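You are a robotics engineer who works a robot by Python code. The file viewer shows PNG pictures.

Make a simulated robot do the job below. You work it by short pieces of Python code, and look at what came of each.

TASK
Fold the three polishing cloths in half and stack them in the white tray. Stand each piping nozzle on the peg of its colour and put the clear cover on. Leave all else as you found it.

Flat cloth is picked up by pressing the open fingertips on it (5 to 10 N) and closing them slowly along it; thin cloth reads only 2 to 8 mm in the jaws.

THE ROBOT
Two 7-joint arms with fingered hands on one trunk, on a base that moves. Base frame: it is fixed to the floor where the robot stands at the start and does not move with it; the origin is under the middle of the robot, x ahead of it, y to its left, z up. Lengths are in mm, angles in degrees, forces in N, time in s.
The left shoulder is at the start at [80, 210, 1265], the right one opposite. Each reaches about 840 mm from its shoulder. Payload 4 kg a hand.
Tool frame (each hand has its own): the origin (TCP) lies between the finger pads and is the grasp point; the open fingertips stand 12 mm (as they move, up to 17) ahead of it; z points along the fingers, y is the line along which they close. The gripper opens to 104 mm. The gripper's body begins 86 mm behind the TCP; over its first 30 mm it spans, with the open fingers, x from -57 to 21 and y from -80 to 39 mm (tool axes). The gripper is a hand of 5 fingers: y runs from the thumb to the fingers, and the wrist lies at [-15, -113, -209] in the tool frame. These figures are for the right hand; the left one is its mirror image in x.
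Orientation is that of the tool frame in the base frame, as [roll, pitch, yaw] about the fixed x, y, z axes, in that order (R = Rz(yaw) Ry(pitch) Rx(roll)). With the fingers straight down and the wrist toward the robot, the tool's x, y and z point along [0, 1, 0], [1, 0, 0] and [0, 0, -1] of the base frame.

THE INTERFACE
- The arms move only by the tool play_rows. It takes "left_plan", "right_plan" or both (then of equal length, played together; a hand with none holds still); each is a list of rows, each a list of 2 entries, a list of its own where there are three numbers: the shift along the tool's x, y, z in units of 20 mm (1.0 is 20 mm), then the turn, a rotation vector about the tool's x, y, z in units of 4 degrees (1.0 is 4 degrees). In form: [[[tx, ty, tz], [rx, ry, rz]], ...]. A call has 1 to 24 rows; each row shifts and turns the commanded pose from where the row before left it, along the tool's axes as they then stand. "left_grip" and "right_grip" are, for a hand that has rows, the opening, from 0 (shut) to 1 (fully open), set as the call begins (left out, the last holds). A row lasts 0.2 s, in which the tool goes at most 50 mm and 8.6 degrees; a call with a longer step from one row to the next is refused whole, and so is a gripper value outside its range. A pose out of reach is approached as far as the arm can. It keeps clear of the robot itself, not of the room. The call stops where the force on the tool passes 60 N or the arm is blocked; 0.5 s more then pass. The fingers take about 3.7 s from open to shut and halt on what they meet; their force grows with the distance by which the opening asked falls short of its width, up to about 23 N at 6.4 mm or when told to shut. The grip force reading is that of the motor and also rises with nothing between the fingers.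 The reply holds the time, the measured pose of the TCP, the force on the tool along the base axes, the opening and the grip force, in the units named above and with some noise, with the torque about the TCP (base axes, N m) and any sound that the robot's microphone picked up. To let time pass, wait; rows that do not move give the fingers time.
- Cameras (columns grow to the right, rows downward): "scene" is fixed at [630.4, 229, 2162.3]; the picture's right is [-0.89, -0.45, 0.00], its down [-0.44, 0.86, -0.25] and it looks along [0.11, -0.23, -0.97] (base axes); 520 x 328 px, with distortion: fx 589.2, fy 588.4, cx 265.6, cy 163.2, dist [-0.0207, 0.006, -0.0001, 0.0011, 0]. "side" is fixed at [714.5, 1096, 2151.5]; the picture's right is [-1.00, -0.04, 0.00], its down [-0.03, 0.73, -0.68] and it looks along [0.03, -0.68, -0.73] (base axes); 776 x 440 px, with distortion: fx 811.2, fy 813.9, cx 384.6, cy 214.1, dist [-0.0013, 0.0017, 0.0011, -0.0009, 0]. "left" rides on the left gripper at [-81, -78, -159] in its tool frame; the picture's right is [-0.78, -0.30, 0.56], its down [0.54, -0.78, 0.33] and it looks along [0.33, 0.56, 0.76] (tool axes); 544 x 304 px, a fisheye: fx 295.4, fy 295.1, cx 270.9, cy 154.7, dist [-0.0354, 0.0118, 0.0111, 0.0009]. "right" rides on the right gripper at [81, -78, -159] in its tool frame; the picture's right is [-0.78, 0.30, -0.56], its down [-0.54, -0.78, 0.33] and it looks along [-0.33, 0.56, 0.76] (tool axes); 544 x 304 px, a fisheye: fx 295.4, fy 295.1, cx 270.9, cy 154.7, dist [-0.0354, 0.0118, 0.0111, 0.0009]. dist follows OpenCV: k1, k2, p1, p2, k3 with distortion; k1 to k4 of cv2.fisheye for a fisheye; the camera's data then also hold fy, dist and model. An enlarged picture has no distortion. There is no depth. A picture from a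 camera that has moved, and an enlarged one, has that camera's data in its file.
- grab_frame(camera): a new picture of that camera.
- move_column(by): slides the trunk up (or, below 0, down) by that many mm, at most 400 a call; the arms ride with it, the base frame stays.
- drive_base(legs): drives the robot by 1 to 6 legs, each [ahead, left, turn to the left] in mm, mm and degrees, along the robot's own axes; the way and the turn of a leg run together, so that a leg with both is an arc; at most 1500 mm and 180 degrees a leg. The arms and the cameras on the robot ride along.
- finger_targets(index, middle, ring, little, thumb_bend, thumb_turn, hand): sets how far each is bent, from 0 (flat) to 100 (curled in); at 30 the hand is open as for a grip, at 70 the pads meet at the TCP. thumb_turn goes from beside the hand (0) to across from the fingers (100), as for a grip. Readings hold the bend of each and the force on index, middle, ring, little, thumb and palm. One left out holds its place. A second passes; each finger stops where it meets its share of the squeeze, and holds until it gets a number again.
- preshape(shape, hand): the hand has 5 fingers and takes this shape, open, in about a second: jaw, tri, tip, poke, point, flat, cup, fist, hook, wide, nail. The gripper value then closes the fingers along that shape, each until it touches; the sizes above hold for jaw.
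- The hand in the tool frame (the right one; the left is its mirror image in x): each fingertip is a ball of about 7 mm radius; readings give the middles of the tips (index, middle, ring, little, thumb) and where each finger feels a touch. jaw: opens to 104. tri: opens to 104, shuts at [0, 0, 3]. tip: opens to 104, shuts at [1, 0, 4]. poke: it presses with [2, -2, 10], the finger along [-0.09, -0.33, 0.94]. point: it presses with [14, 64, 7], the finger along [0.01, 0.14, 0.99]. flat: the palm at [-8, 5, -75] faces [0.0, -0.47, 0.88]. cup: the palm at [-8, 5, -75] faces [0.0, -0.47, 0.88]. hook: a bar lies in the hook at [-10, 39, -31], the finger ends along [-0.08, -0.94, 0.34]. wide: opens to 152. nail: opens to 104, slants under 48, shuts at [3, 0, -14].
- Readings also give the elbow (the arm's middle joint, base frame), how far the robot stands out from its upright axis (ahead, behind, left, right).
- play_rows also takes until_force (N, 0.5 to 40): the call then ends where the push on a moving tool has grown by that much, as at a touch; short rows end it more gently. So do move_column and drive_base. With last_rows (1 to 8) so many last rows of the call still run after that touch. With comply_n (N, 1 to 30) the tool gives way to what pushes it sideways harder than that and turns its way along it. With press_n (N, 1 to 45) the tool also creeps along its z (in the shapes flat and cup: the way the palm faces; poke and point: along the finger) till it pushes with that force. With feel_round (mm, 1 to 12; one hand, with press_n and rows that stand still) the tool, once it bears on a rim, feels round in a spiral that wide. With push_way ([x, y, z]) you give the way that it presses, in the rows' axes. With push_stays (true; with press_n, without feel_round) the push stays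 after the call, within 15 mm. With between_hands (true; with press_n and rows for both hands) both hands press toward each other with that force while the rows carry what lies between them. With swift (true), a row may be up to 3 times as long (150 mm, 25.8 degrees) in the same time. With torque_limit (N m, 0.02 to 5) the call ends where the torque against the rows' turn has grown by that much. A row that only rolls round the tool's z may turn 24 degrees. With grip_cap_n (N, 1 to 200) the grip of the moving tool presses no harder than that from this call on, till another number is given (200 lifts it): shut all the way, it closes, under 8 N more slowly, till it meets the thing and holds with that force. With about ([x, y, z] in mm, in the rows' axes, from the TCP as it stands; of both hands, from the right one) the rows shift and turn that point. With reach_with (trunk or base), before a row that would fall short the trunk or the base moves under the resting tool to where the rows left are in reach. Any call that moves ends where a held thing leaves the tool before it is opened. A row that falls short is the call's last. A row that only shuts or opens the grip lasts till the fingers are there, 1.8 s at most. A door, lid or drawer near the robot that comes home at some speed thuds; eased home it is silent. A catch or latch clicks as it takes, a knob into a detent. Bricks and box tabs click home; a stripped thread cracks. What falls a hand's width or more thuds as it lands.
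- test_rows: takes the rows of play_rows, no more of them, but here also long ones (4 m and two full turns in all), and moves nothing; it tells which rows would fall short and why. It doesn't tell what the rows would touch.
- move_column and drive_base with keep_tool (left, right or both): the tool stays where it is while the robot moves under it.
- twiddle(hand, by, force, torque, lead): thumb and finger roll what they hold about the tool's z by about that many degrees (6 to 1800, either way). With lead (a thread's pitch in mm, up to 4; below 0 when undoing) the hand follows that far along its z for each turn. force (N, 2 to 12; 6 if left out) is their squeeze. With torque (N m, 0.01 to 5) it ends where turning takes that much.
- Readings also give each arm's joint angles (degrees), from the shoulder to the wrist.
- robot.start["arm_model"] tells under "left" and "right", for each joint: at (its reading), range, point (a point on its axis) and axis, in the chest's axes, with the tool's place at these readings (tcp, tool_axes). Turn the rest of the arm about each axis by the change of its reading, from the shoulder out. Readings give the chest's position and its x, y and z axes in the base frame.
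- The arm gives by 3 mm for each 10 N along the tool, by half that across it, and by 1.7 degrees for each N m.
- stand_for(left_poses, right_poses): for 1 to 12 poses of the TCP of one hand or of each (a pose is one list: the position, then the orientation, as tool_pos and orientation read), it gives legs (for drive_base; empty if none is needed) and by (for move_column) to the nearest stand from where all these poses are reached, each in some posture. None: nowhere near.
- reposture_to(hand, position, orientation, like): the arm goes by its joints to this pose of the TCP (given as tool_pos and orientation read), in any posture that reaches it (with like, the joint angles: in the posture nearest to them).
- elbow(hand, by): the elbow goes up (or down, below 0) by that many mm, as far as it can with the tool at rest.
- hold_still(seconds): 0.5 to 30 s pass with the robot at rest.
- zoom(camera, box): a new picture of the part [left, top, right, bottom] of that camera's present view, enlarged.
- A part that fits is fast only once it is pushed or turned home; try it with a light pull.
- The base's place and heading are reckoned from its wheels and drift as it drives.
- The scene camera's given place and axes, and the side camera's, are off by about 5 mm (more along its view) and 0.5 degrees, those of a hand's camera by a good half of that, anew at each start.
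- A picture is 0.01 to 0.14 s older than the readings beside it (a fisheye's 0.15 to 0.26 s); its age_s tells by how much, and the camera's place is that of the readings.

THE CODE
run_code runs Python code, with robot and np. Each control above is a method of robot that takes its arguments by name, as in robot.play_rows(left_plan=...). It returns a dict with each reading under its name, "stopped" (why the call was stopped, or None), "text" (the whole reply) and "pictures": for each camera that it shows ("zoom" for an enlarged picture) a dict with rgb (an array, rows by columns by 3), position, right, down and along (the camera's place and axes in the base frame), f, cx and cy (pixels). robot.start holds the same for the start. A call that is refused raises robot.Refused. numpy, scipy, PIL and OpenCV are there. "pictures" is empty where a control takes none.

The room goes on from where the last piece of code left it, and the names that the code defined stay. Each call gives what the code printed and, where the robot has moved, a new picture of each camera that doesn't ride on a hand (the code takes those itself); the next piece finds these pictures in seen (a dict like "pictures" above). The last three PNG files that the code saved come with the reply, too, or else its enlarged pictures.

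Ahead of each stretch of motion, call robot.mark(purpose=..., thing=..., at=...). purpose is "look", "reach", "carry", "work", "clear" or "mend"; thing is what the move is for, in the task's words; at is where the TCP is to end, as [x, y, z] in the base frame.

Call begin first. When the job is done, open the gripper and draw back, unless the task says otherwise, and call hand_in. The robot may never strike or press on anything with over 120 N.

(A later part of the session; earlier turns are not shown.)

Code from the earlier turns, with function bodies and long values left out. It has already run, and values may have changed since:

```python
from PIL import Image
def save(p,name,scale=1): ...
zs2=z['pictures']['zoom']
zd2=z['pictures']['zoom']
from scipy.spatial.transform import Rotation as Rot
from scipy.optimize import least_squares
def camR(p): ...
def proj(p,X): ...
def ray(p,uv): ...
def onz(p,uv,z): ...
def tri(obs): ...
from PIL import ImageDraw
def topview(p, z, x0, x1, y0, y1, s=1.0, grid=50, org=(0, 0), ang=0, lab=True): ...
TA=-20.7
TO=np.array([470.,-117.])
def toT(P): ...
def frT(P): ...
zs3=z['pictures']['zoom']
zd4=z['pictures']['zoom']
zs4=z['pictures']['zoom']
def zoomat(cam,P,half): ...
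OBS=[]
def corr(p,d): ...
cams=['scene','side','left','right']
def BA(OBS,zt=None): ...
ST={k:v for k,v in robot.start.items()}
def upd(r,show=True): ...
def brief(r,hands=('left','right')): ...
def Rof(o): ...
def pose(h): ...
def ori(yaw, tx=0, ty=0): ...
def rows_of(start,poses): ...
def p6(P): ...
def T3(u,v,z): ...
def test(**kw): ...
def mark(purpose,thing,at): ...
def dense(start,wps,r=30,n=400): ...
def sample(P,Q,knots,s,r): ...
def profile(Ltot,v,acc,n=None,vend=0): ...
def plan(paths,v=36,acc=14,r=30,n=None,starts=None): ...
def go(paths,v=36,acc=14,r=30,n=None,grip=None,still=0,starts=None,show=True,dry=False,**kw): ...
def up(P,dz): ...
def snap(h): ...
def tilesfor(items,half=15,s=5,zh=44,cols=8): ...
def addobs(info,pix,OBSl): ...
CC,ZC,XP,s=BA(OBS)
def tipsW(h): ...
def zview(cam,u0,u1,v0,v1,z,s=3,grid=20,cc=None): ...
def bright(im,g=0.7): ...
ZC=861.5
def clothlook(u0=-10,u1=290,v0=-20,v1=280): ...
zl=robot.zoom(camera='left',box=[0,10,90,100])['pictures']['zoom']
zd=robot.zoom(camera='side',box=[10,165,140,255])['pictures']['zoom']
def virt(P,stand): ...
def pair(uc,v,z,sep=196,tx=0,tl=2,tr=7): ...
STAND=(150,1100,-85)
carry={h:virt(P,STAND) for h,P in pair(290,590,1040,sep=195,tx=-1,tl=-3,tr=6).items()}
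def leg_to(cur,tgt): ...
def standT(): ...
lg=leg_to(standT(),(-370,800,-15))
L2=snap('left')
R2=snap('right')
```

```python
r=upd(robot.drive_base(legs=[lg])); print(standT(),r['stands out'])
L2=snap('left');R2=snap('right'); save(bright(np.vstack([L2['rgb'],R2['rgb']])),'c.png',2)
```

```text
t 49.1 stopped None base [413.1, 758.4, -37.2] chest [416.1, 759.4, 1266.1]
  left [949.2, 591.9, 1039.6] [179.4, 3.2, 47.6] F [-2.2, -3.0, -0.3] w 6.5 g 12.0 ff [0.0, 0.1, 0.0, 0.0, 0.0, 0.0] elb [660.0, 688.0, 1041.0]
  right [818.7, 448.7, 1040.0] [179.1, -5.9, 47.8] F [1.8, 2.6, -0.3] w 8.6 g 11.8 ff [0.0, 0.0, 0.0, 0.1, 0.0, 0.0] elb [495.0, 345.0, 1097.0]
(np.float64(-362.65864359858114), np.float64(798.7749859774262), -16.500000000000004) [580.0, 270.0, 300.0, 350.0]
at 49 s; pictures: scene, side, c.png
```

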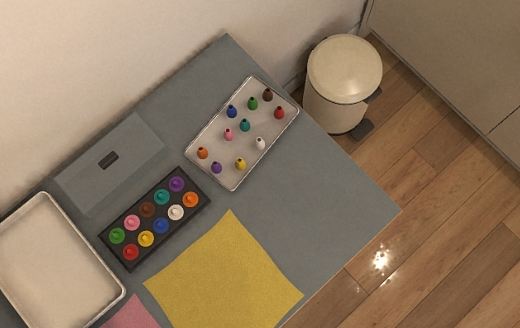

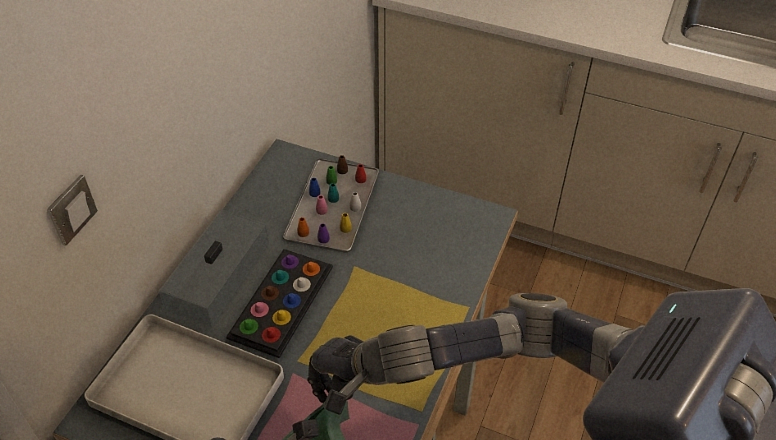

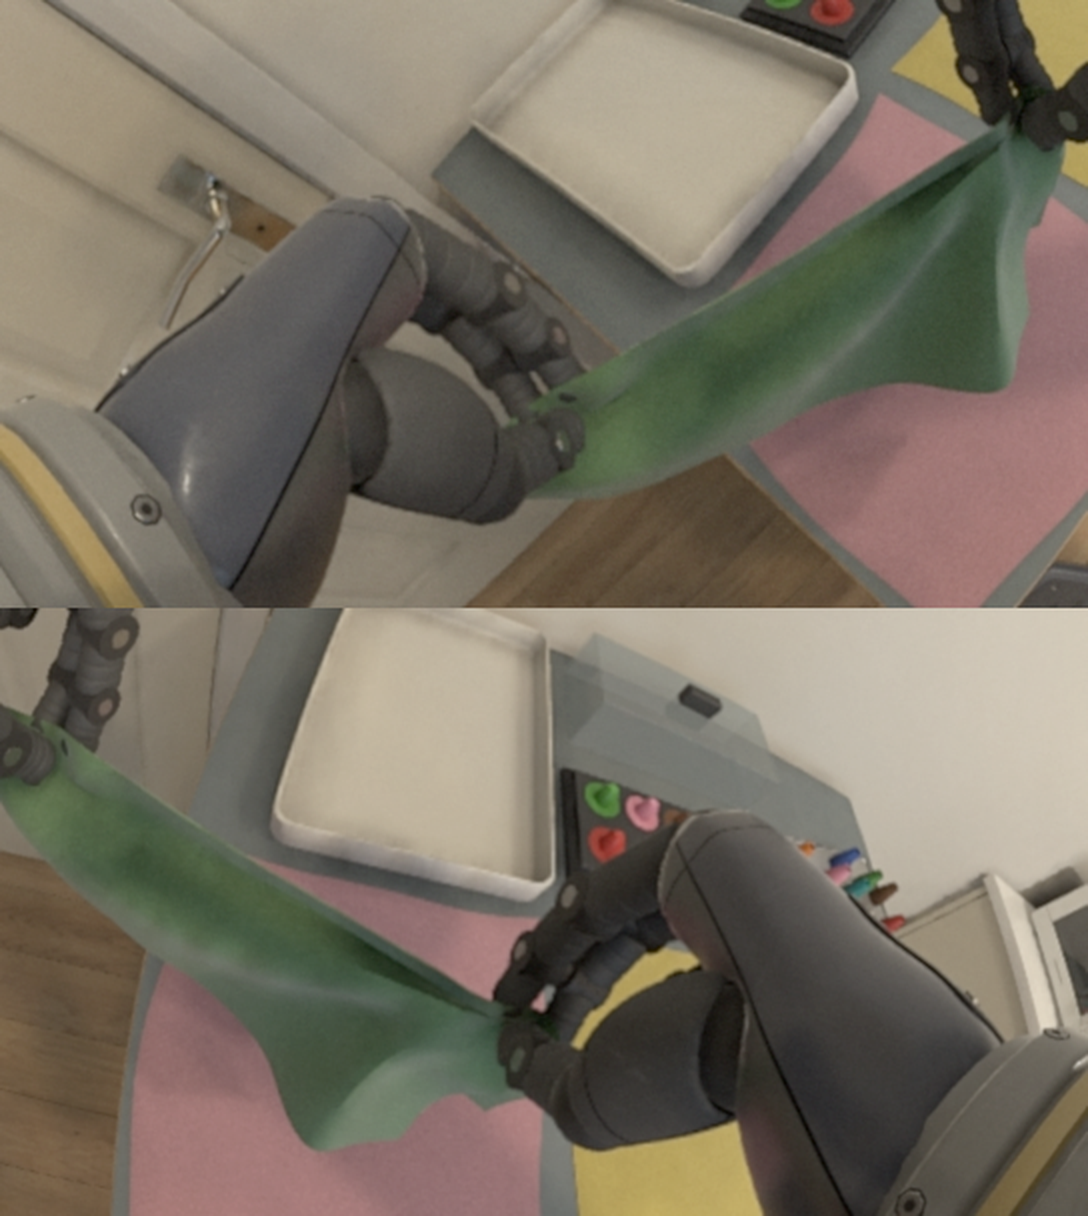

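```python
L3,R3=L2,R2
save(np.hstack([topview(corr(p,CC[h]),0,-500,800,600,2000,s=0.5,grid=100,org=TO,ang=TA) for p,h in((L3,'left'),(R3,'right'))]),'a.png')
save(np.hstack([topview(corr(p,CC[h]),ZC,-30,630,450,900,s=1.5,grid=50,org=TO,ang=TA) for p,h in((L3,'left'),(R3,'right'))]),'b.png')
```

```text
at 49 s; pictures: a.png, b.png
```

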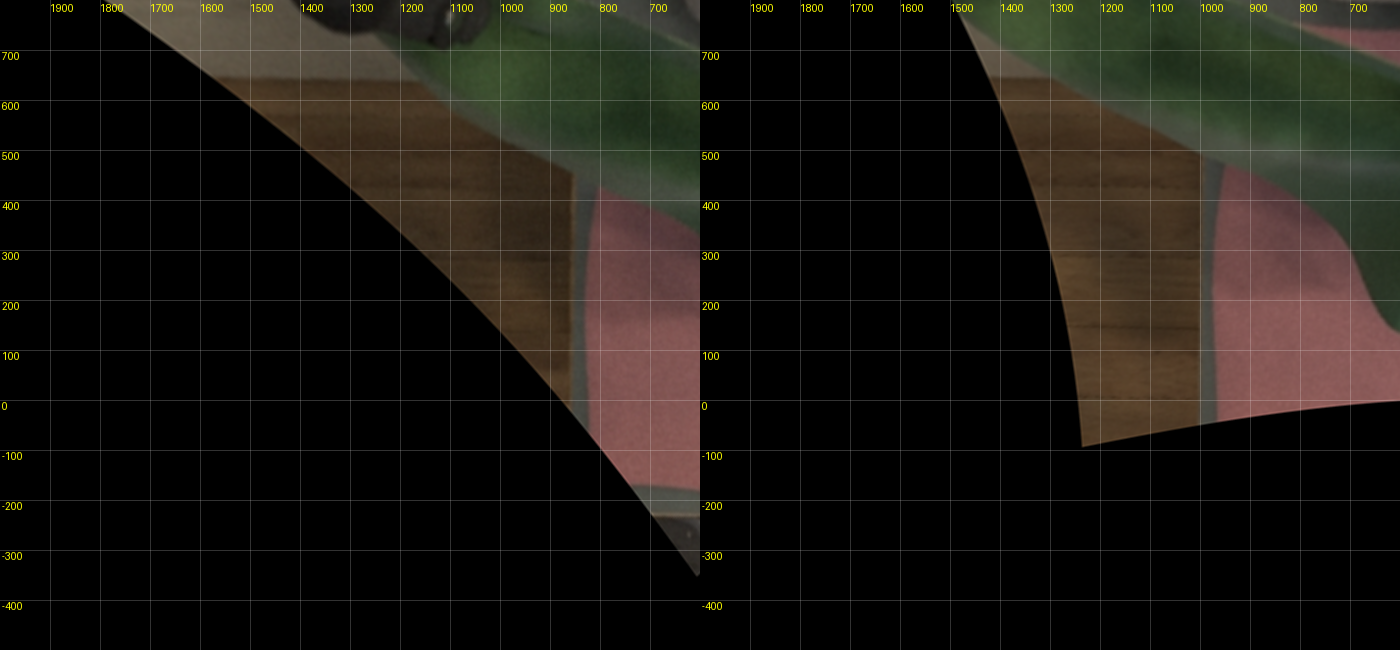

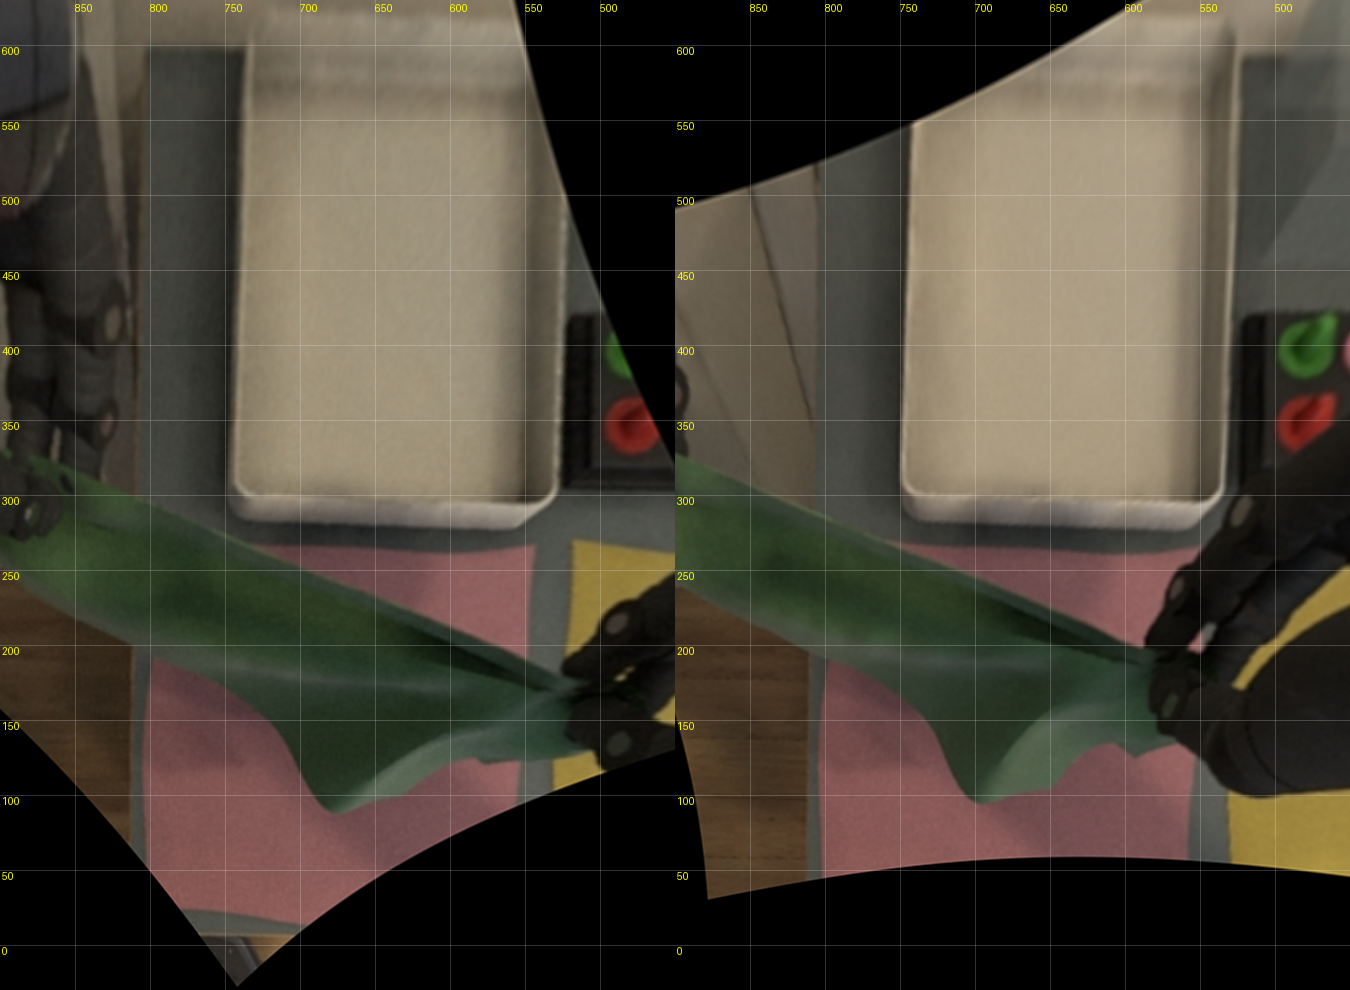

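```python
mid=(-190,1090,-50)
r=upd(robot.drive_base(legs=[leg_to(standT(),mid),leg_to(mid,(150,1097,-84))])); print(standT(),r['stands out'])
L4=snap('left');R4=snap('right'); save(bright(np.vstack([L4['rgb'],R4['rgb']])),'c.png',2)
save(np.hstack([topview(corr(p,CC[h]),ZC,-30,630,250,850,s=1.3,grid=50,org=TO,ang=TA) for p,h in((L4,'left'),(R4,'right'))]),'b.png')
```

```text
t 54.9 stopped None base [1011.4, 860.7, -105.4] chest [1010.1, 856.9, 1266.1]
  left [1049.2, 299.4, 1040.1] [179.4, 3.1, -20.9] F [-2.2, 0.1, 0.6] w 6.5 g 12.1 ff [0.0, 0.1, 0.0, 0.0, 0.0, 0.0] elb [1034.0, 603.0, 1041.0]
  right [869.1, 368.4, 1040.1] [179.1, -6.0, -20.9] F [2.1, -0.6, 1.1] w 8.6 g 12.2 ff [0.0, 0.0, 0.0, 0.1, 0.0, 0.0] elb [655.0, 631.0, 1097.0]
(np.float64(160.85704352831044), np.float64(1105.9549093644512), -84.7) [580.0, 270.0, 300.0, 350.0]
at 55 s; pictures: scene, side, c.png, b.png
```

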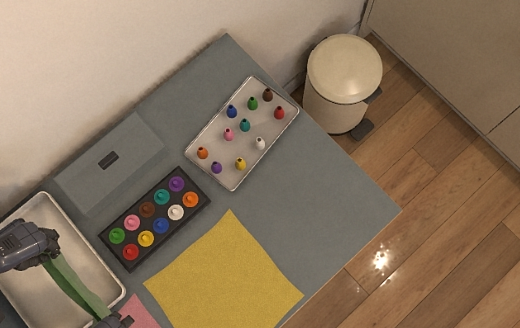

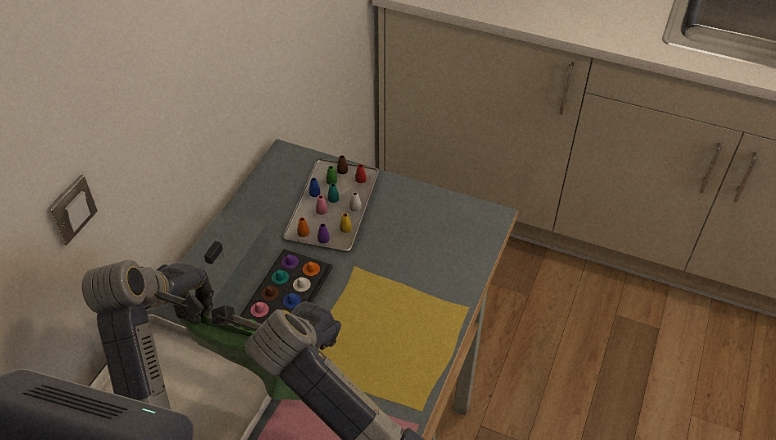

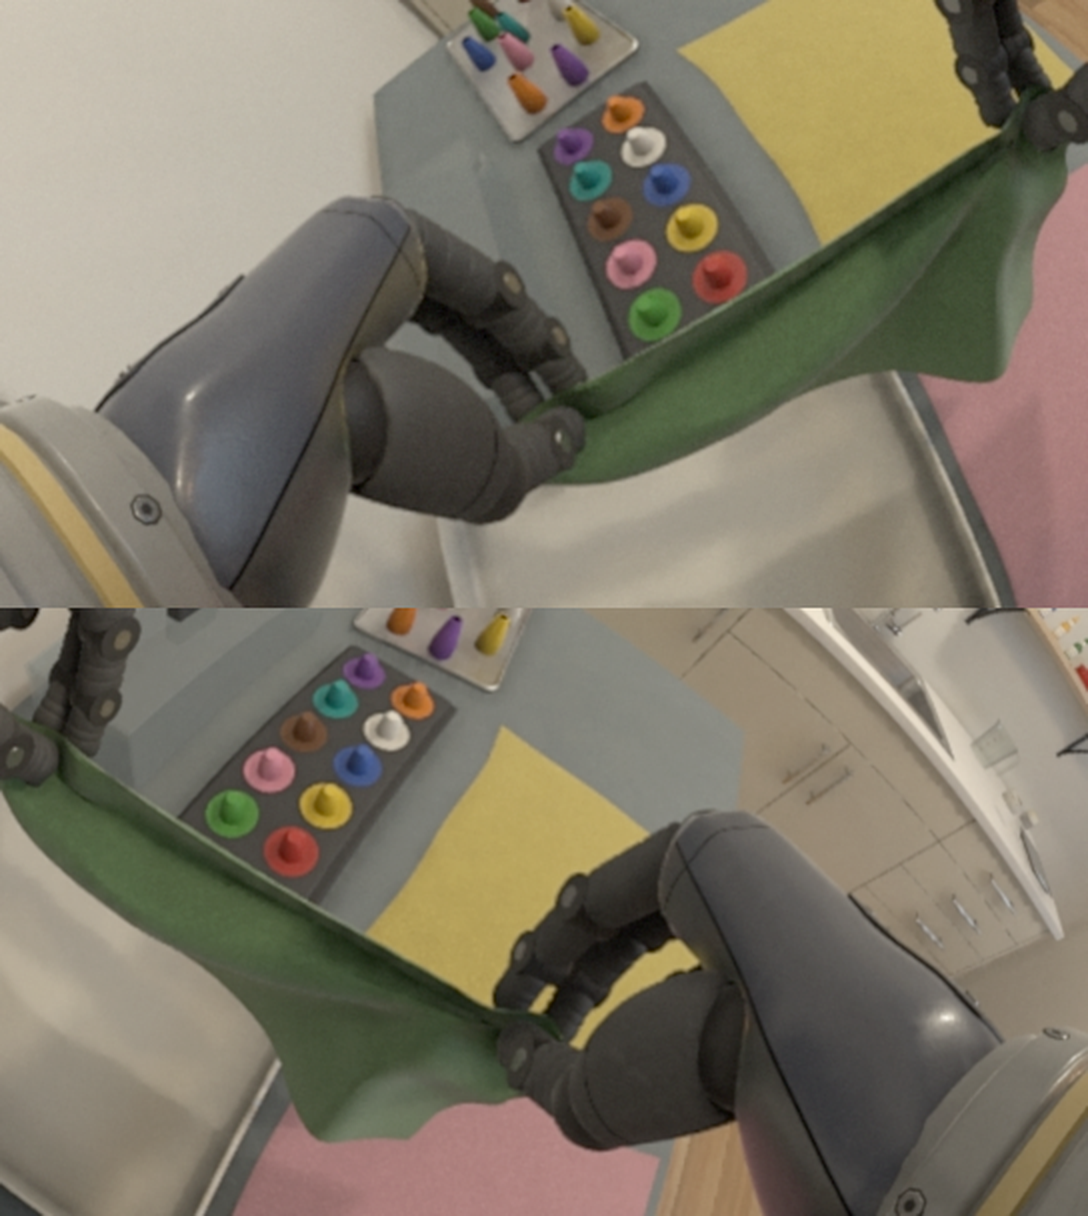

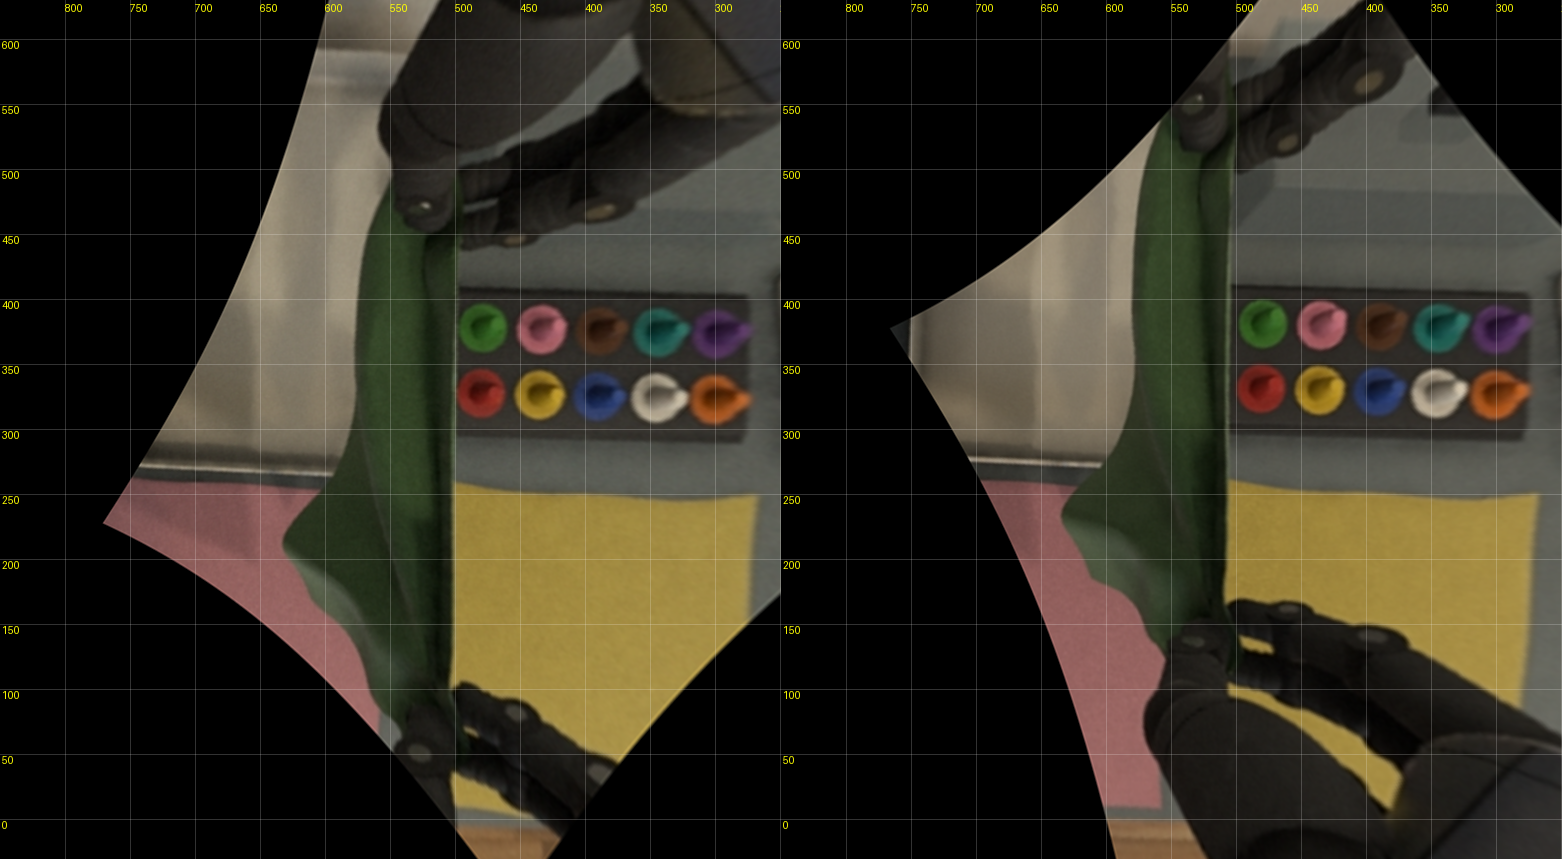

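```python
TOw,TAw=TO.copy(),TA
def frW(P):
    P=np.atleast_2d(np.array(P,float)).copy(); c,s=np.cos(np.radians(TAw)),np.sin(np.radians(TAw)); d=P[:,:2].copy()
    P[:,0]=TOw[0]+c*d[:,0]-s*d[:,1]; P[:,1]=TOw[1]+s*d[:,0]+c*d[:,1]; return P
def toW(P):
    P=np.atleast_2d(np.array(P,float)).copy(); c,s=np.cos(np.radians(TAw)),np.sin(np.radians(TAw)); d=P[:,:2]-TOw
    P[:,0]=c*d[:,0]+s*d[:,1]; P[:,1]=-s*d[:,0]+c*d[:,1]; return P
from scipy.ndimage import gaussian_filter, map_coordinates
def patch(q,P,half,s):
    return topview(q,P[2],P[0]-half,P[0]+half,P[1]-half,P[1]+half,s=s,grid=0)[:int(2*half*s),:int(2*half*s)]
def fitcircle(img,rad,search,s,refine=True):
    """centre (col,row) of the circle of radius rad (mm) with the strongest radial colour edge"""
    f=gaussian_filter(np.sqrt(img.astype(float)+4),(s*.25,s*.25,0)); gy,gx=np.gradient(f,axis=(0,1))
    c0=img.shape[0]/2; th=np.linspace(0,2*np.pi,72,endpoint=False); best=None
    def sc(cx,cy,r):
        X=cx[:,None]+r*s*np.cos(th); Y=cy[:,None]+r*s*np.sin(th)
        g=np.stack([map_coordinates(gx[...,k],[Y,X],order=1)*np.cos(th)+map_coordinates(gy[...,k],[Y,X],order=1)*np.sin(th) for k in range(3)],-1)
        m=np.linalg.norm(g,axis=-1); return np.sqrt(m).mean(1)
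    a=np.arange(-search,search+.01,.5)*s; cx,cy=[x.ravel()+c0 for x in np.meshgrid(a,a)]
    S=sc(cx,cy,rad); i=S.argmax(); bx,by=cx[i],cy[i]; res=[]
    a=np.arange(-.8,.81,.1)*s; cx,cy=[x.ravel() for x in np.meshgrid(a+bx,a+by)]
    for r in rad*np.array([.96,.98,1,1.02,1.04]):
        S=sc(cx,cy,r); i=S.argmax(); res.append((S[i],cx[i],cy[i],r))
    return max(res)
def finddisc(q,P,rad,search,s=4):
    half=int(rad+search+4); im=patch(q,P,half,s); sc,cx,cy,r=fitcircle(im,rad,search,s)
    X=np.array([P[0]+half-cy/s,P[1]+half-cx/s,P[2]])
    I=Image.fromarray(bright(im)); d=ImageDraw.Draw(I); d.ellipse([cx-r*s,cy-r*s,cx+r*s,cy+r*s],outline=(0,255,255))
    return X,r,np.array(I.resize((140,140)))
PEG={}
for i,c in enumerate(['purple','teal','brown','pink','green']): PEG[c]=np.array([389.,326+43.3*i,876])
for i,c in enumerate(['orange','white','blue','yellow','red']): PEG[c]=np.array([340.,326+43.3*i,876])
OBS2=[];rows=[]
for cam,pic in (('scene',zs2),('side',zd2)):
    q=corr(pic,CC[cam]); row=[]
    for c,P in PEG.items():
        X,rr,im=finddisc(q,frW(P)[0],17.7,6); row.append(im); OBS2.append((cam,pic,'p_'+c,proj(q,X)[0],0)); print(cam,c,toW(X)[0],round(rr,1))
    rows.append(np.hstack(row))
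for cam in('left','right'):
    pic=zoomat(cam,T3(353,400,876),85); q=corr(pic,CC[cam]); row=[]
    for c,P in PEG.items():
        X,rr,im=finddisc(q,frT(P+[-13,-5,0])[0],17.7,8); row.append(im); OBS2.append((cam,pic,'p_'+c,proj(q,X)[0],1)); print(cam,c,toT(X)[0],round(rr,1))
    rows.append(np.hstack(row))
save(np.vstack(rows),'a.png')
```

```text
scene purple [387.07 329.12 876.  ] 17.7
scene teal [386.68 372.06 876.  ] 17.7
scene brown [386.28 414.99 876.  ] 17.7
scene pink [385.92 457.84 876.  ] 17.7
scene green [385.48 500.86 876.  ] 17.7
scene orange [339.14 328.56 876.  ] 17.7
scene white [338.8  371.63 876.  ] 17.7
scene blue [338.44 414.47 876.  ] 17.7
scene yellow [338.04 457.4  876.  ] 17.7
scene red [337.64 500.34 876.  ] 17.7
side purple [386.64 329.7  876.  ] 17.7
side teal [386.11 372.7  876.  ] 17.7
side brown [385.68 415.73 876.  ] 17.7
side pink [385.28 458.66 876.  ] 17.7
side green [384.82 501.79 876.  ] 17.7
side orange [338.54 329.3  876.  ] 17.7
side white [338.11 372.33 876.  ] 17.7
side blue [337.71 415.26 876.  ] 17.7
side yellow [337.19 458.26 876.  ] 17.7
side red [336.75 501.29 876.  ] 17.7
left purple [370.96 317.92 876.  ] 17.3
left teal [372.04 360.35 876.  ] 17.7
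left brown [373.24 403.03 876.  ] 17.3
left pink [374.47 445.62 876.  ] 17.7
left green [375.59 488.49 876.  ] 17.3
left orange [323.18 319.23 876.  ] 17.7
left white [324.31 361.79 876.  ] 17.7
left blue [325.49 404.25 876.  ] 17.7
left yellow [326.65 447.03 876.  ] 17.7
left red [327.81 489.8  876.  ] 17.7
right purple [370.93 316.31 876.  ] 17.7
right teal [372.15 359.21 876.  ] 17.7
right brown [373.37 402.12 876.  ] 17.3
right pink [374.53 444.89 876.  ] 17.7
right green [375.75 487.8  876.  ] 17.3
right orange [323.2  317.75 876.  ] 17.7
right white [324.33 360.62 876.  ] 17.7
right blue [325.58 403.43 876.  ] 17.7
right yellow [326.8  446.33 876.  ] 17.7
right red [327.96 489.11 876.  ] 17.7
at 56 s; pictures: a.png
```

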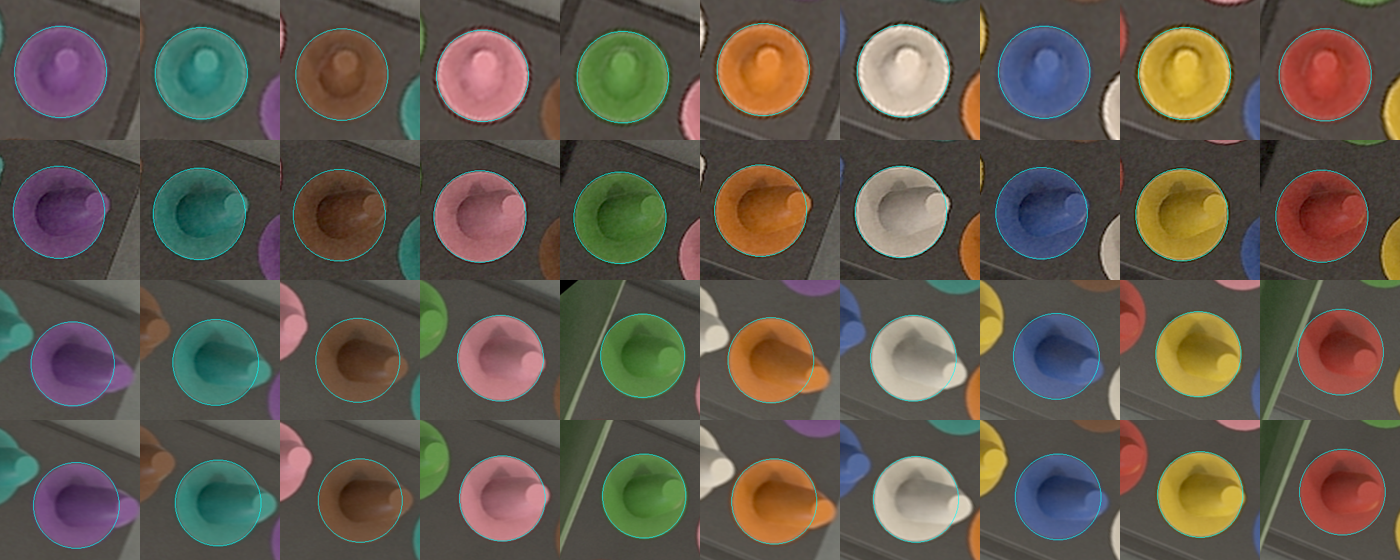

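```python
ALL=[o+(0,) for o in OBS]+OBS2
def drift(q,d):
    """camera given in the told frame -> world; d=(dx,dy,dth) about the table's middle"""
    c=frW([300,400,0])[0]; Rz=Rot.from_euler('z',d[2],degrees=True); p=dict(q)
    p['position']=Rz.apply(q['position']-c)+c+[d[0],d[1],0]
    for k in('right','down','along'): p[k]=Rz.apply(q[k])
    return p
def BA2(ALL,init=None):
    names=sorted({o[2] for o in ALL}); ns=max(o[4] for o in ALL)
    groups={}
    for cam,p,n,uv,st in ALL:
        key=(cam,st,tuple(np.round(p['position'],0)) if cam in('left','right') else 0)
        groups.setdefault(key,[]).append((p,names.index(n),(ray(p,uv)[0]@camR(p).T)))
    G=[]
    for key,l in groups.items():
        G.append((key,l[0][0],np.array([a[1] for a in l]),np.array([a[2] for a in l])))
    X0=[XW[n] if n in XW else tri([(corr(o[1],CC[o[0]]),o[3]) for o in ALL if o[2]==n and o[4]==0])[0] for n in names]
    nv=len(G); o1=24; o2=o1+2; o3=o2+3*ns; o4=o3+6*nv
    x0=np.concatenate([np.concatenate([CC[c] for c in cams]),[861.5,876.5],np.ravel([DR.get(i+1,np.zeros(3)) for i in range(ns)]),np.zeros(6*nv),np.ravel(X0)])
    cl=[i for i,n in enumerate(names) if n[0] in 'gyp' and n[1] in 'NF']; pg=[i for i,n in enumerate(names) if n[:2]=='p_']
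    def f(x):
        X=x[o4:].reshape(-1,3); r=[]
        for gi,((cam,st,_),p,idx,dirs) in enumerate(G):
            dv=x[o3+6*gi:o3+6*gi+6]
            q=corr(p,x[6*cams.index(cam):][:6]+dv)
            if st: q=drift(q,x[o2+3*(st-1):][:3])
            c=(X[idx]-q['position'])@camR(q).T
            e=(c[:,:2]/c[:,2:]-dirs[:,:2]/dirs[:,2:])*c[:,2:]
            w=np.array([0.25 if names[i][:2]=='p_' else 0.5 for i in idx])
            r.append((e/w[:,None]).ravel())
            r.append(dv/(np.array([.5,.5,.5,.12,.12,.12]) if cam in('left','right') else 1e-3))
        for i in range(4): r.append(x[6*i:6*i+6]/(np.array([4,4,8,.4,.4,.4]) if i<2 else np.array([2,2,4,.25,.25,.25])))
        r.append((X[cl,2]-x[24])/.3); r.append((X[pg,2]-x[25])/.1); r.append([(x[24]-861.5)/.5])
        return np.concatenate(r)
    s=least_squares(f,x0,loss='soft_l1',x_scale='jac'); x=s.x
    return {c:x[6*i:6*i+6] for i,c in enumerate(cams)},x[24:26],{i+1:x[o2+3*i:o2+3*i+3] for i in range(ns)},dict(zip(names,x[o4:].reshape(-1,3))),s
XW=dict(XP); DR={}
CC,zz_,DR,XW,s=BA2(ALL); print(CC,zz_,DR,s.cost)
def setstand(d):
    global TO,TA
    c=frW([300,400,0])[0]; TA=TAw-d[2]
    TO=(Rot.from_euler('z',-d[2],degrees=True).apply(np.array([*TOw,0])-c-[d[0],d[1],0])+c)[:2]
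setstand(DR[1]); print(TO,TA,standT())
for n,X in XW.items(): print(n,toW(X)[0])
def zview(cam,u0,u1,v0,v1,z,s=3,grid=20,pic=None):
    fixed=cam in('scene','side'); fr=frW if fixed else frT
    if pic is None:
        base=robot.grab_frame(camera=cam)['pictures'][cam]; H,W=base['rgb'].shape[:2]; pic=base
        if fixed:
            uv=proj(base,fr([[u,v,z] for u in(u0,u1) for v in (v0,v1)]))
            b=[int(max(0,uv[:,0].min()-3)),int(max(0,uv[:,1].min()-3)),int(min(W,uv[:,0].max()+3)),int(min(H,uv[:,1].max()+3))]
            pic=robot.zoom(camera=cam,box=b)['pictures']['zoom']
    return topview(corr(pic,CC[cam]),z,u0,u1,v0,v1,s=s,grid=grid,org=TOw if fixed else TO,ang=TAw if fixed else TA)
save(np.hstack([zview('scene',250,610,530,790,z,1.8,20,pic=zs3) for z in (886,)]+[zview('side',250,610,530,790,z,1.8,20,pic=zd4) for z in (886,863)]),'a.png')
print(toT(pose('left')[0]),toT(pose('right')[0]))
```

```text
{'scene': array([ 0.32, -2.42,  1.83,  0.37, -0.09, -0.01]), 'side': array([ 2.57, -2.86, -5.6 ,  0.  ,  0.03, -0.01]), 'left': array([-0.46,  0.28,  2.49, -0.18,  0.09, -0.39]), 'right': array([ 0.73, -0.9 ,  6.06, -0.11, -0.09,  0.31])} [861.47 876.35] {1: array([14.08,  3.96,  2.14])} 12.434725792831717
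[ 446.05 -104.45] -22.843353853320078 (np.float64(146.32674817631602), np.float64(1108.9344289093488), np.float64(-82.55664614667992))
gFL [269.87 250.14 861.46]
gFR [266.81   1.23 861.49]
gNL [ 18.37 255.8  861.42]
gNR [ 15.02   6.64 861.51]
n_blue [431.75 122.27 905.29]
n_brown [405.65  32.9  905.87]
n_green [412.81  73.92 906.38]
n_orange [401.25 237.83 906.14]
n_pink [394.06 164.37 905.44]
n_purple [354.15 236.35 906.48]
n_red [355.31  43.28 905.96]
n_teal [387.23 120.14 904.17]
n_white [331.09 126.91 905.53]
n_yellow [324.19 191.3  906.27]
pFR [264.93 550.37 861.49]
p_blue [336.95 413.7  876.35]
p_brown [384.86 414.18 876.35]
p_green [384.12 500.11 876.34]
p_orange [337.67 327.83 876.35]
p_pink [384.51 457.05 876.35]
p_purple [385.62 328.29 876.36]
p_red [336.18 499.64 876.34]
p_teal [385.22 371.21 876.36]
p_white [337.28 370.84 876.36]
p_yellow [336.56 456.68 876.34]
tFR [597.74  -6.01 860.27]
yFL [269.17 524.9  861.53]
yFR [265.98 275.79 861.47]
yNR [ 13.99 281.36 861.41]
[[ 399.07  606.33 1040.1 ]] [[ 206.3  600.  1040.1]]
at 56 s; pictures: a.png
```

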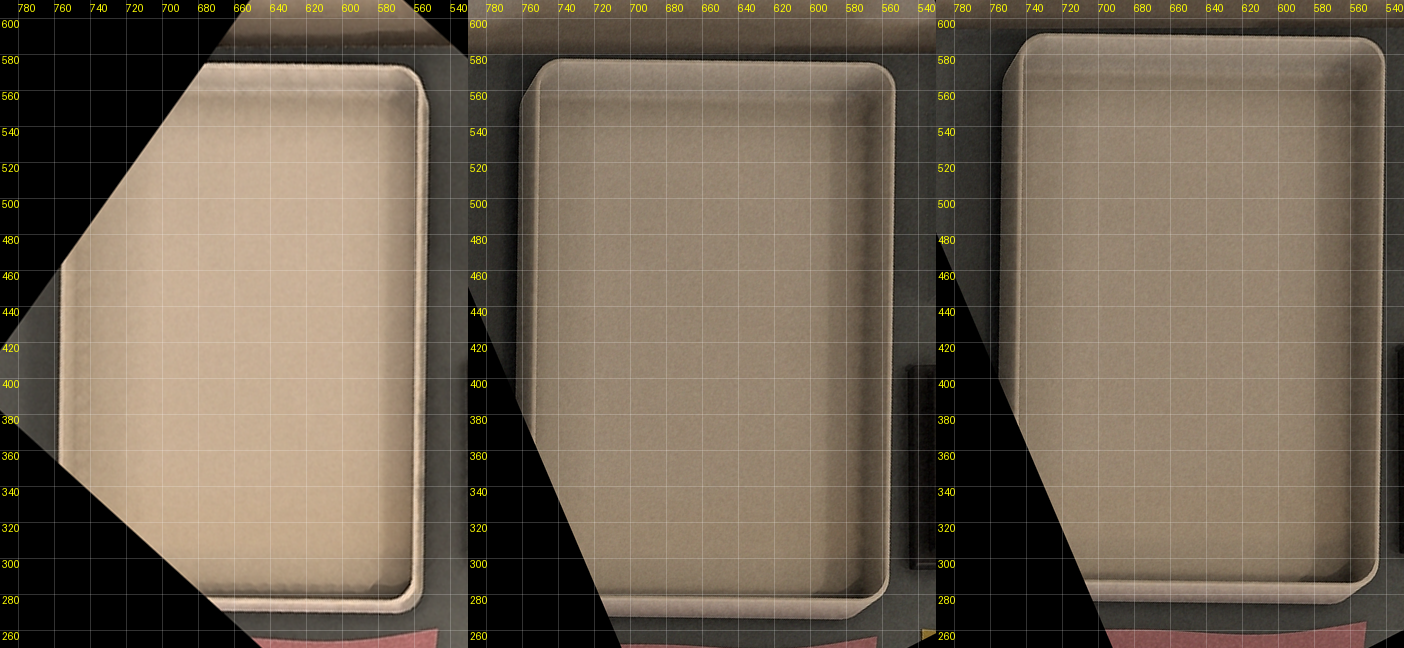

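```python
Lq,Rq=corr(L4,CC['left']),corr(R4,CC['right'])
X,e=tri([(Lq,(1000/2,380/2)),(Rq,(318/2,(1140-608)/2))]); print(toT(X),e)
X,e=tri([(Lq,(1031/2,312/2)),(Rq,(410/2,(1138-608)/2))]); print(toT(X),e)
a=zoomat('left',T3(215,610,970),70); b=zoomat('right',T3(215,610,960),80)
save(bright(np.hstack([a['rgb'],b['rgb']])),'a.png',1.3)
z=robot.zoom(camera='side',box=[150,280,350,440])['pictures']['zoom']; save(bright(z['rgb']),'b.png',1.5)
z=robot.zoom(camera='scene',box=[0,200,150,328])['pictures']['zoom']; save(bright(z['rgb']),'c.png',2)
```

```text
[[243.39 652.   948.95]] [0.2, 0.2]
[[201.55 628.56 922.27]] [1.5, 1.5]
at 56 s; pictures: a.png, b.png, c.png
```

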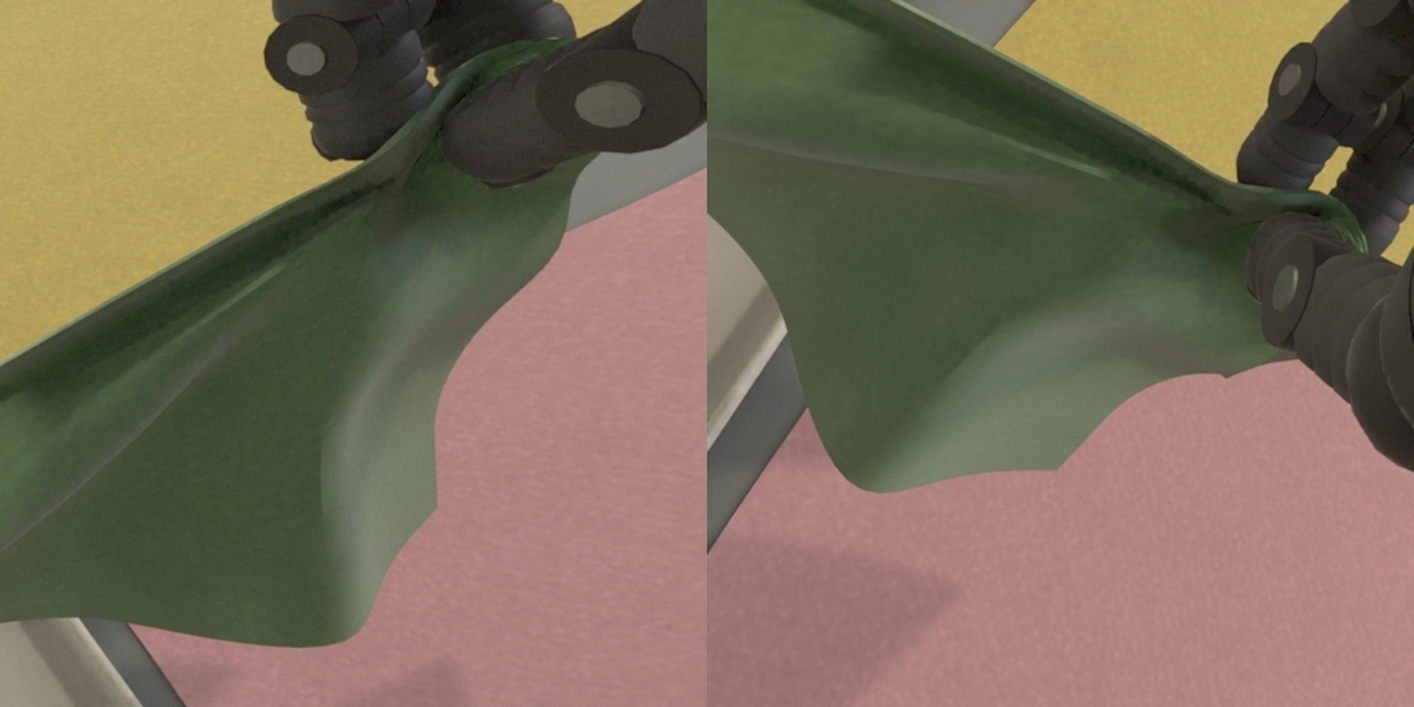

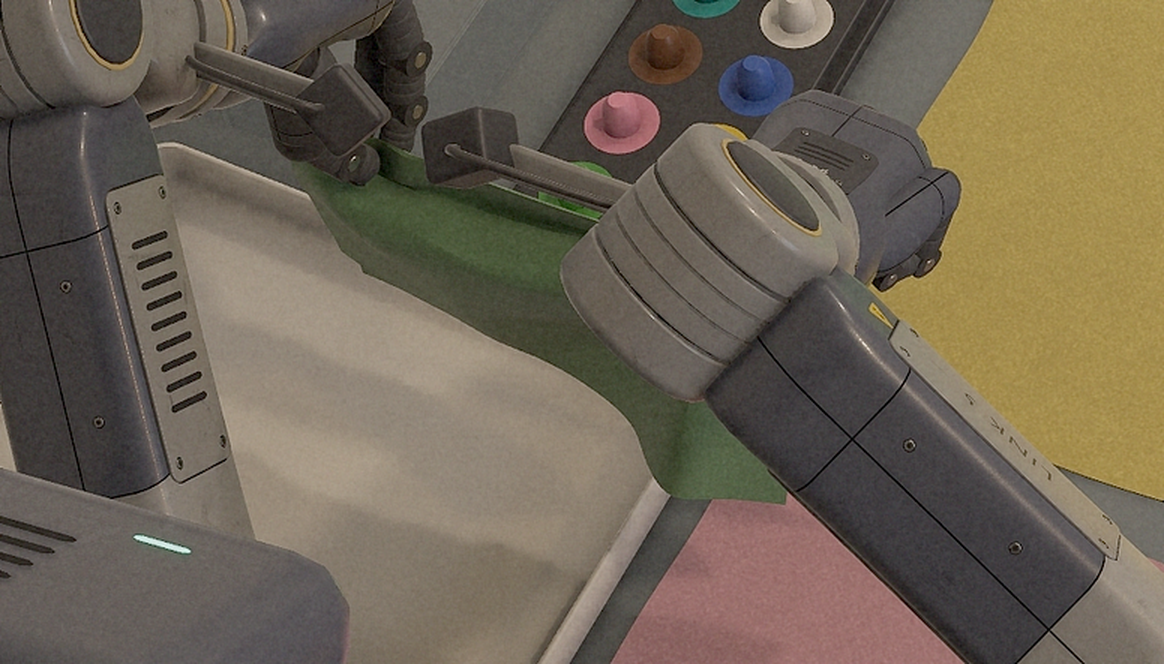

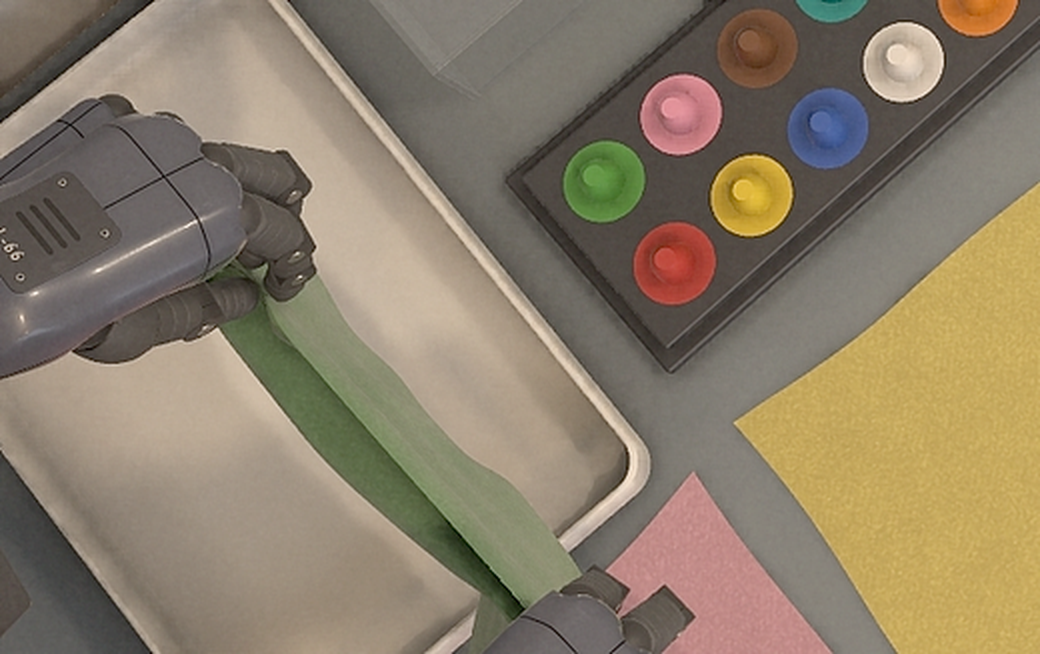

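```python
AM=robot.start['arm_model']
def FK(h,q):
    m=AM[h]; pts=np.array(m['point'],float); ax=np.array(m['axis'],float); tcp=np.array(m['tcp'],float); TR=np.array(m['tool_axes'],float)
    Rm=np.eye(3); t=np.zeros(3); out=[]
    for i in range(7):
        out.append(Rm@pts[i]+t)
        Ri=Rot.from_rotvec(ax[i]/np.linalg.norm(ax[i])*np.radians(q[i]-m['at'][i])).as_matrix()
        t=t+Rm@(pts[i]-Ri@pts[i]); Rm=Rm@Ri
    C=np.array(ST['chest axes']).T; c=np.array(ST['chest position'])
    return c+C@(Rm@tcp+t),Rot.from_matrix(C@Rm@TR.T),np.array([c+C@o for o in out])
for h in('left','right'):
    p,Q,J=FK(h,ST[h+'_joint angles']); print(p-pose(h)[0],np.degrees((Q.inv()*pose(h)[1]).magnitude()),ST[h+'_joint angles'],toT(J[[1,3,5]]).ravel())
def IK(h,P,q0,w=0.02):
    rg=np.array(AM[h]['range'])
    def f(q):
        p,Q,_=FK(h,q); return np.concatenate([p-P[0],np.degrees((Q.inv()*P[1]).as_rotvec())*4,w*(q-q0)])
    s=least_squares(f,np.clip(q0,rg[:,0]+3.1,rg[:,1]-3.1),bounds=(rg[:,0]+3,rg[:,1]-3)); return s.x,np.linalg.norm(s.fun[:6])
def pair(uc,v,z,sep=193,tx=0,tl=2,tr=8,rot=-0.7):
    d=np.array([np.cos(np.radians(rot)),np.sin(np.radians(rot))])*sep/2
    return {'left':(T3(uc+d[0],v+d[1],z),ori(TA-90+rot,tx,tl)),'right':(T3(uc-d[0],v-d[1],z),ori(TA-90+rot,tx,tr))}
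lay=[pair(425,670,1020),pair(425,735,998),pair(425,713,980),pair(425,680,960),pair(425,640,925),pair(425,612,892),pair(425,604,882)]
for h in('left','right'):
    q=np.array(ST[h+'_joint angles'])
    for s_ in lay:
        q,e=IK(h,s_[h],q); print(h,np.round(q),round(e,1),toT(FK(h,q)[2][[3,5]]).round().ravel())
test(**{h:[s_[h] for s_ in lay] for h in('left','right')});
```

```text
[1.46 1.97 1.24] 0.25679731970296593 [-32.0, 44.1, 46.1, 105.1, -15.8, -100.3, -27.1] [ 365.55 1053.68 1265.96  267.96  879.89 1040.88  422.45  726.01 1247.86]
[1.38 2.   0.88] 0.1941209126220065 [12.1, 57.4, -62.8, 99.0, 22.0, -99.1, 65.9] [ -51.41 1003.11 1266.4   -91.64  758.   1096.9   166.75  718.41 1245.4 ]
left [ -15.   41.   51.  108.   -7. -106.  -49.] 0.0 [ 325.  872. 1030.  530.  782. 1230.]
left [ -17.   30.   59.  119.    2. -109.  -51.] 0.0 [ 323.  917. 1001.  530.  847. 1208.]
left [ -19.   29.   59.  114.    1. -103.  -50.] 0.0 [ 319.  923.  999.  530.  825. 1190.]
left [-20.  30.  58. 107.   0. -96. -48.] 0.0 [ 316.  920. 1001.  530.  792. 1170.]
left [-20.  31.  57.  97.  -1. -87. -48.] 0.0 [ 315.  916. 1004.  530.  752. 1135.]
left [-20.  32.  57.  88.  -2. -78. -48.] 0.0 [ 316.  912. 1006.  530.  724. 1102.]
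left [-19.  32.  56.  85.  -2. -76. -48.] 0.0 [ 316.  909. 1007.  530.  716. 1092.]
right [ -12.   59.  -63.   88.   17. -102.   84.] 0.0 [  12.  758. 1104.  286.  785. 1225.]
right [ -15.   54.  -67.   95.   13. -108.   92.] 0.0 [  21.  776. 1083.  286.  850. 1203.]
right [ -13.   53.  -68.   92.   12. -103.   90.] 0.0 [  10.  776. 1079.  286.  828. 1185.]
right [-10.  52. -69.  87.  12. -96.  87.] 0.0 [  -1.  775. 1077.  286.  795. 1165.]
right [ -8.  52. -69.  78.  12. -87.  85.] 0.0 [  -9.  776. 1074.  286.  755. 1130.]
right [ -8.  51. -70.  70.  11. -78.  84.] 0.0 [  -9.  778. 1071.  286.  727. 1097.]
right [ -9.  51. -70.  68.  11. -76.  83.] 0.0 [  -8.  779. 1071.  286.  719. 1087.]
every row is in reach
left fingertips at the last pose, as now bent (base frame): [[1149.0, 243.0, 879.0], [1164.0, 237.0, 879.0], [1182.0, 243.0, 948.0], [1193.0, 239.0, 953.0], [1161.0, 254.0, 880.0]]
right fingertips at the last pose, as now bent (base frame): [[988.0, 314.0, 880.0], [971.0, 323.0, 878.0], [953.0, 345.0, 942.0], [943.0, 350.0, 947.0], [986.0, 330.0, 881.0]]
at 56 s; pictures: scene, side
```

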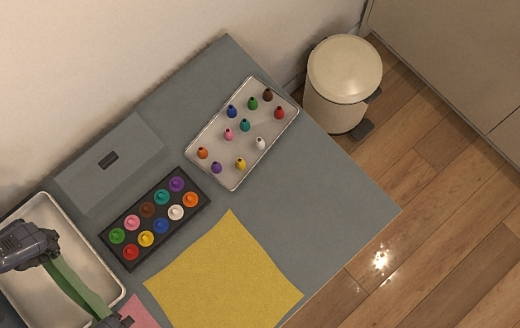

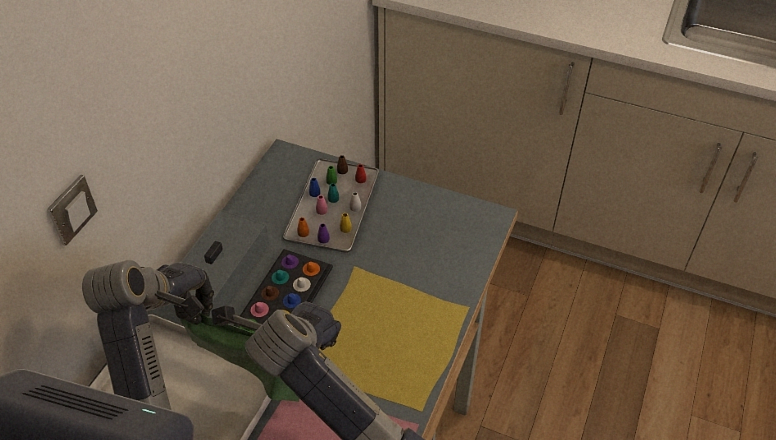

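```python
def both(seq): return {h:[s_[h] for s_ in seq] for h in('left','right')}
def pair(uc,v,z,sep=192.5,tx=0,tl=2,tr=8,rot=-0.7):
    d=np.array([np.cos(np.radians(rot)),np.sin(np.radians(rot))])*sep/2
    return {'left':(T3(uc+d[0],v+d[1],z),ori(TA-90+rot,tx,tl)),'right':(T3(uc-d[0],v-d[1],z),ori(TA-90+rot,tx,tr))}
mark('carry','green polishing cloth',T3(329,604,882))
r=go(both([pair(422,705,1020),pair(425,733,998)]),v=20,acc=5)
print(toT(r['left_elbow']),r['left_joint angles'])
def traylook():
    L_=snap('left');R_=snap('right'); save(bright(np.vstack([L_['rgb'],R_['rgb']])),'c.png',2)
    z=robot.zoom(camera='scene',box=[0,180,150,328])['pictures']['zoom']; save(bright(z['rgb']),'b.png',2)
traylook()
```

```text
t 59.7 stopped None base [1011.4, 860.7, -105.4] chest [1011.1, 857.3, 1265.5]
  left [1210.8, 367.4, 997.7] [179.7, -1.8, -23.7] F [-3.1, -0.4, 0.5] w 6.5 g 12.5 ff [0.1, 0.1, 0.1, 0.0, 0.0, 0.1] elb [1099.0, 615.0, 1001.0]
  right [1035.0, 444.3, 998.3] [179.9, -7.9, -23.4] F [1.7, -0.8, 0.4] w 8.6 g 11.5 ff [0.1, 0.0, 0.0, 0.1, 0.0, 0.0] elb [766.0, 603.0, 1084.0]
[[ 322.44  916.51 1001.  ]] [-16.9, 30.3, 58.8, 118.9, 2.0, -109.5, -51.4]
at 60 s; pictures: scene, side, c.png, b.png
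```

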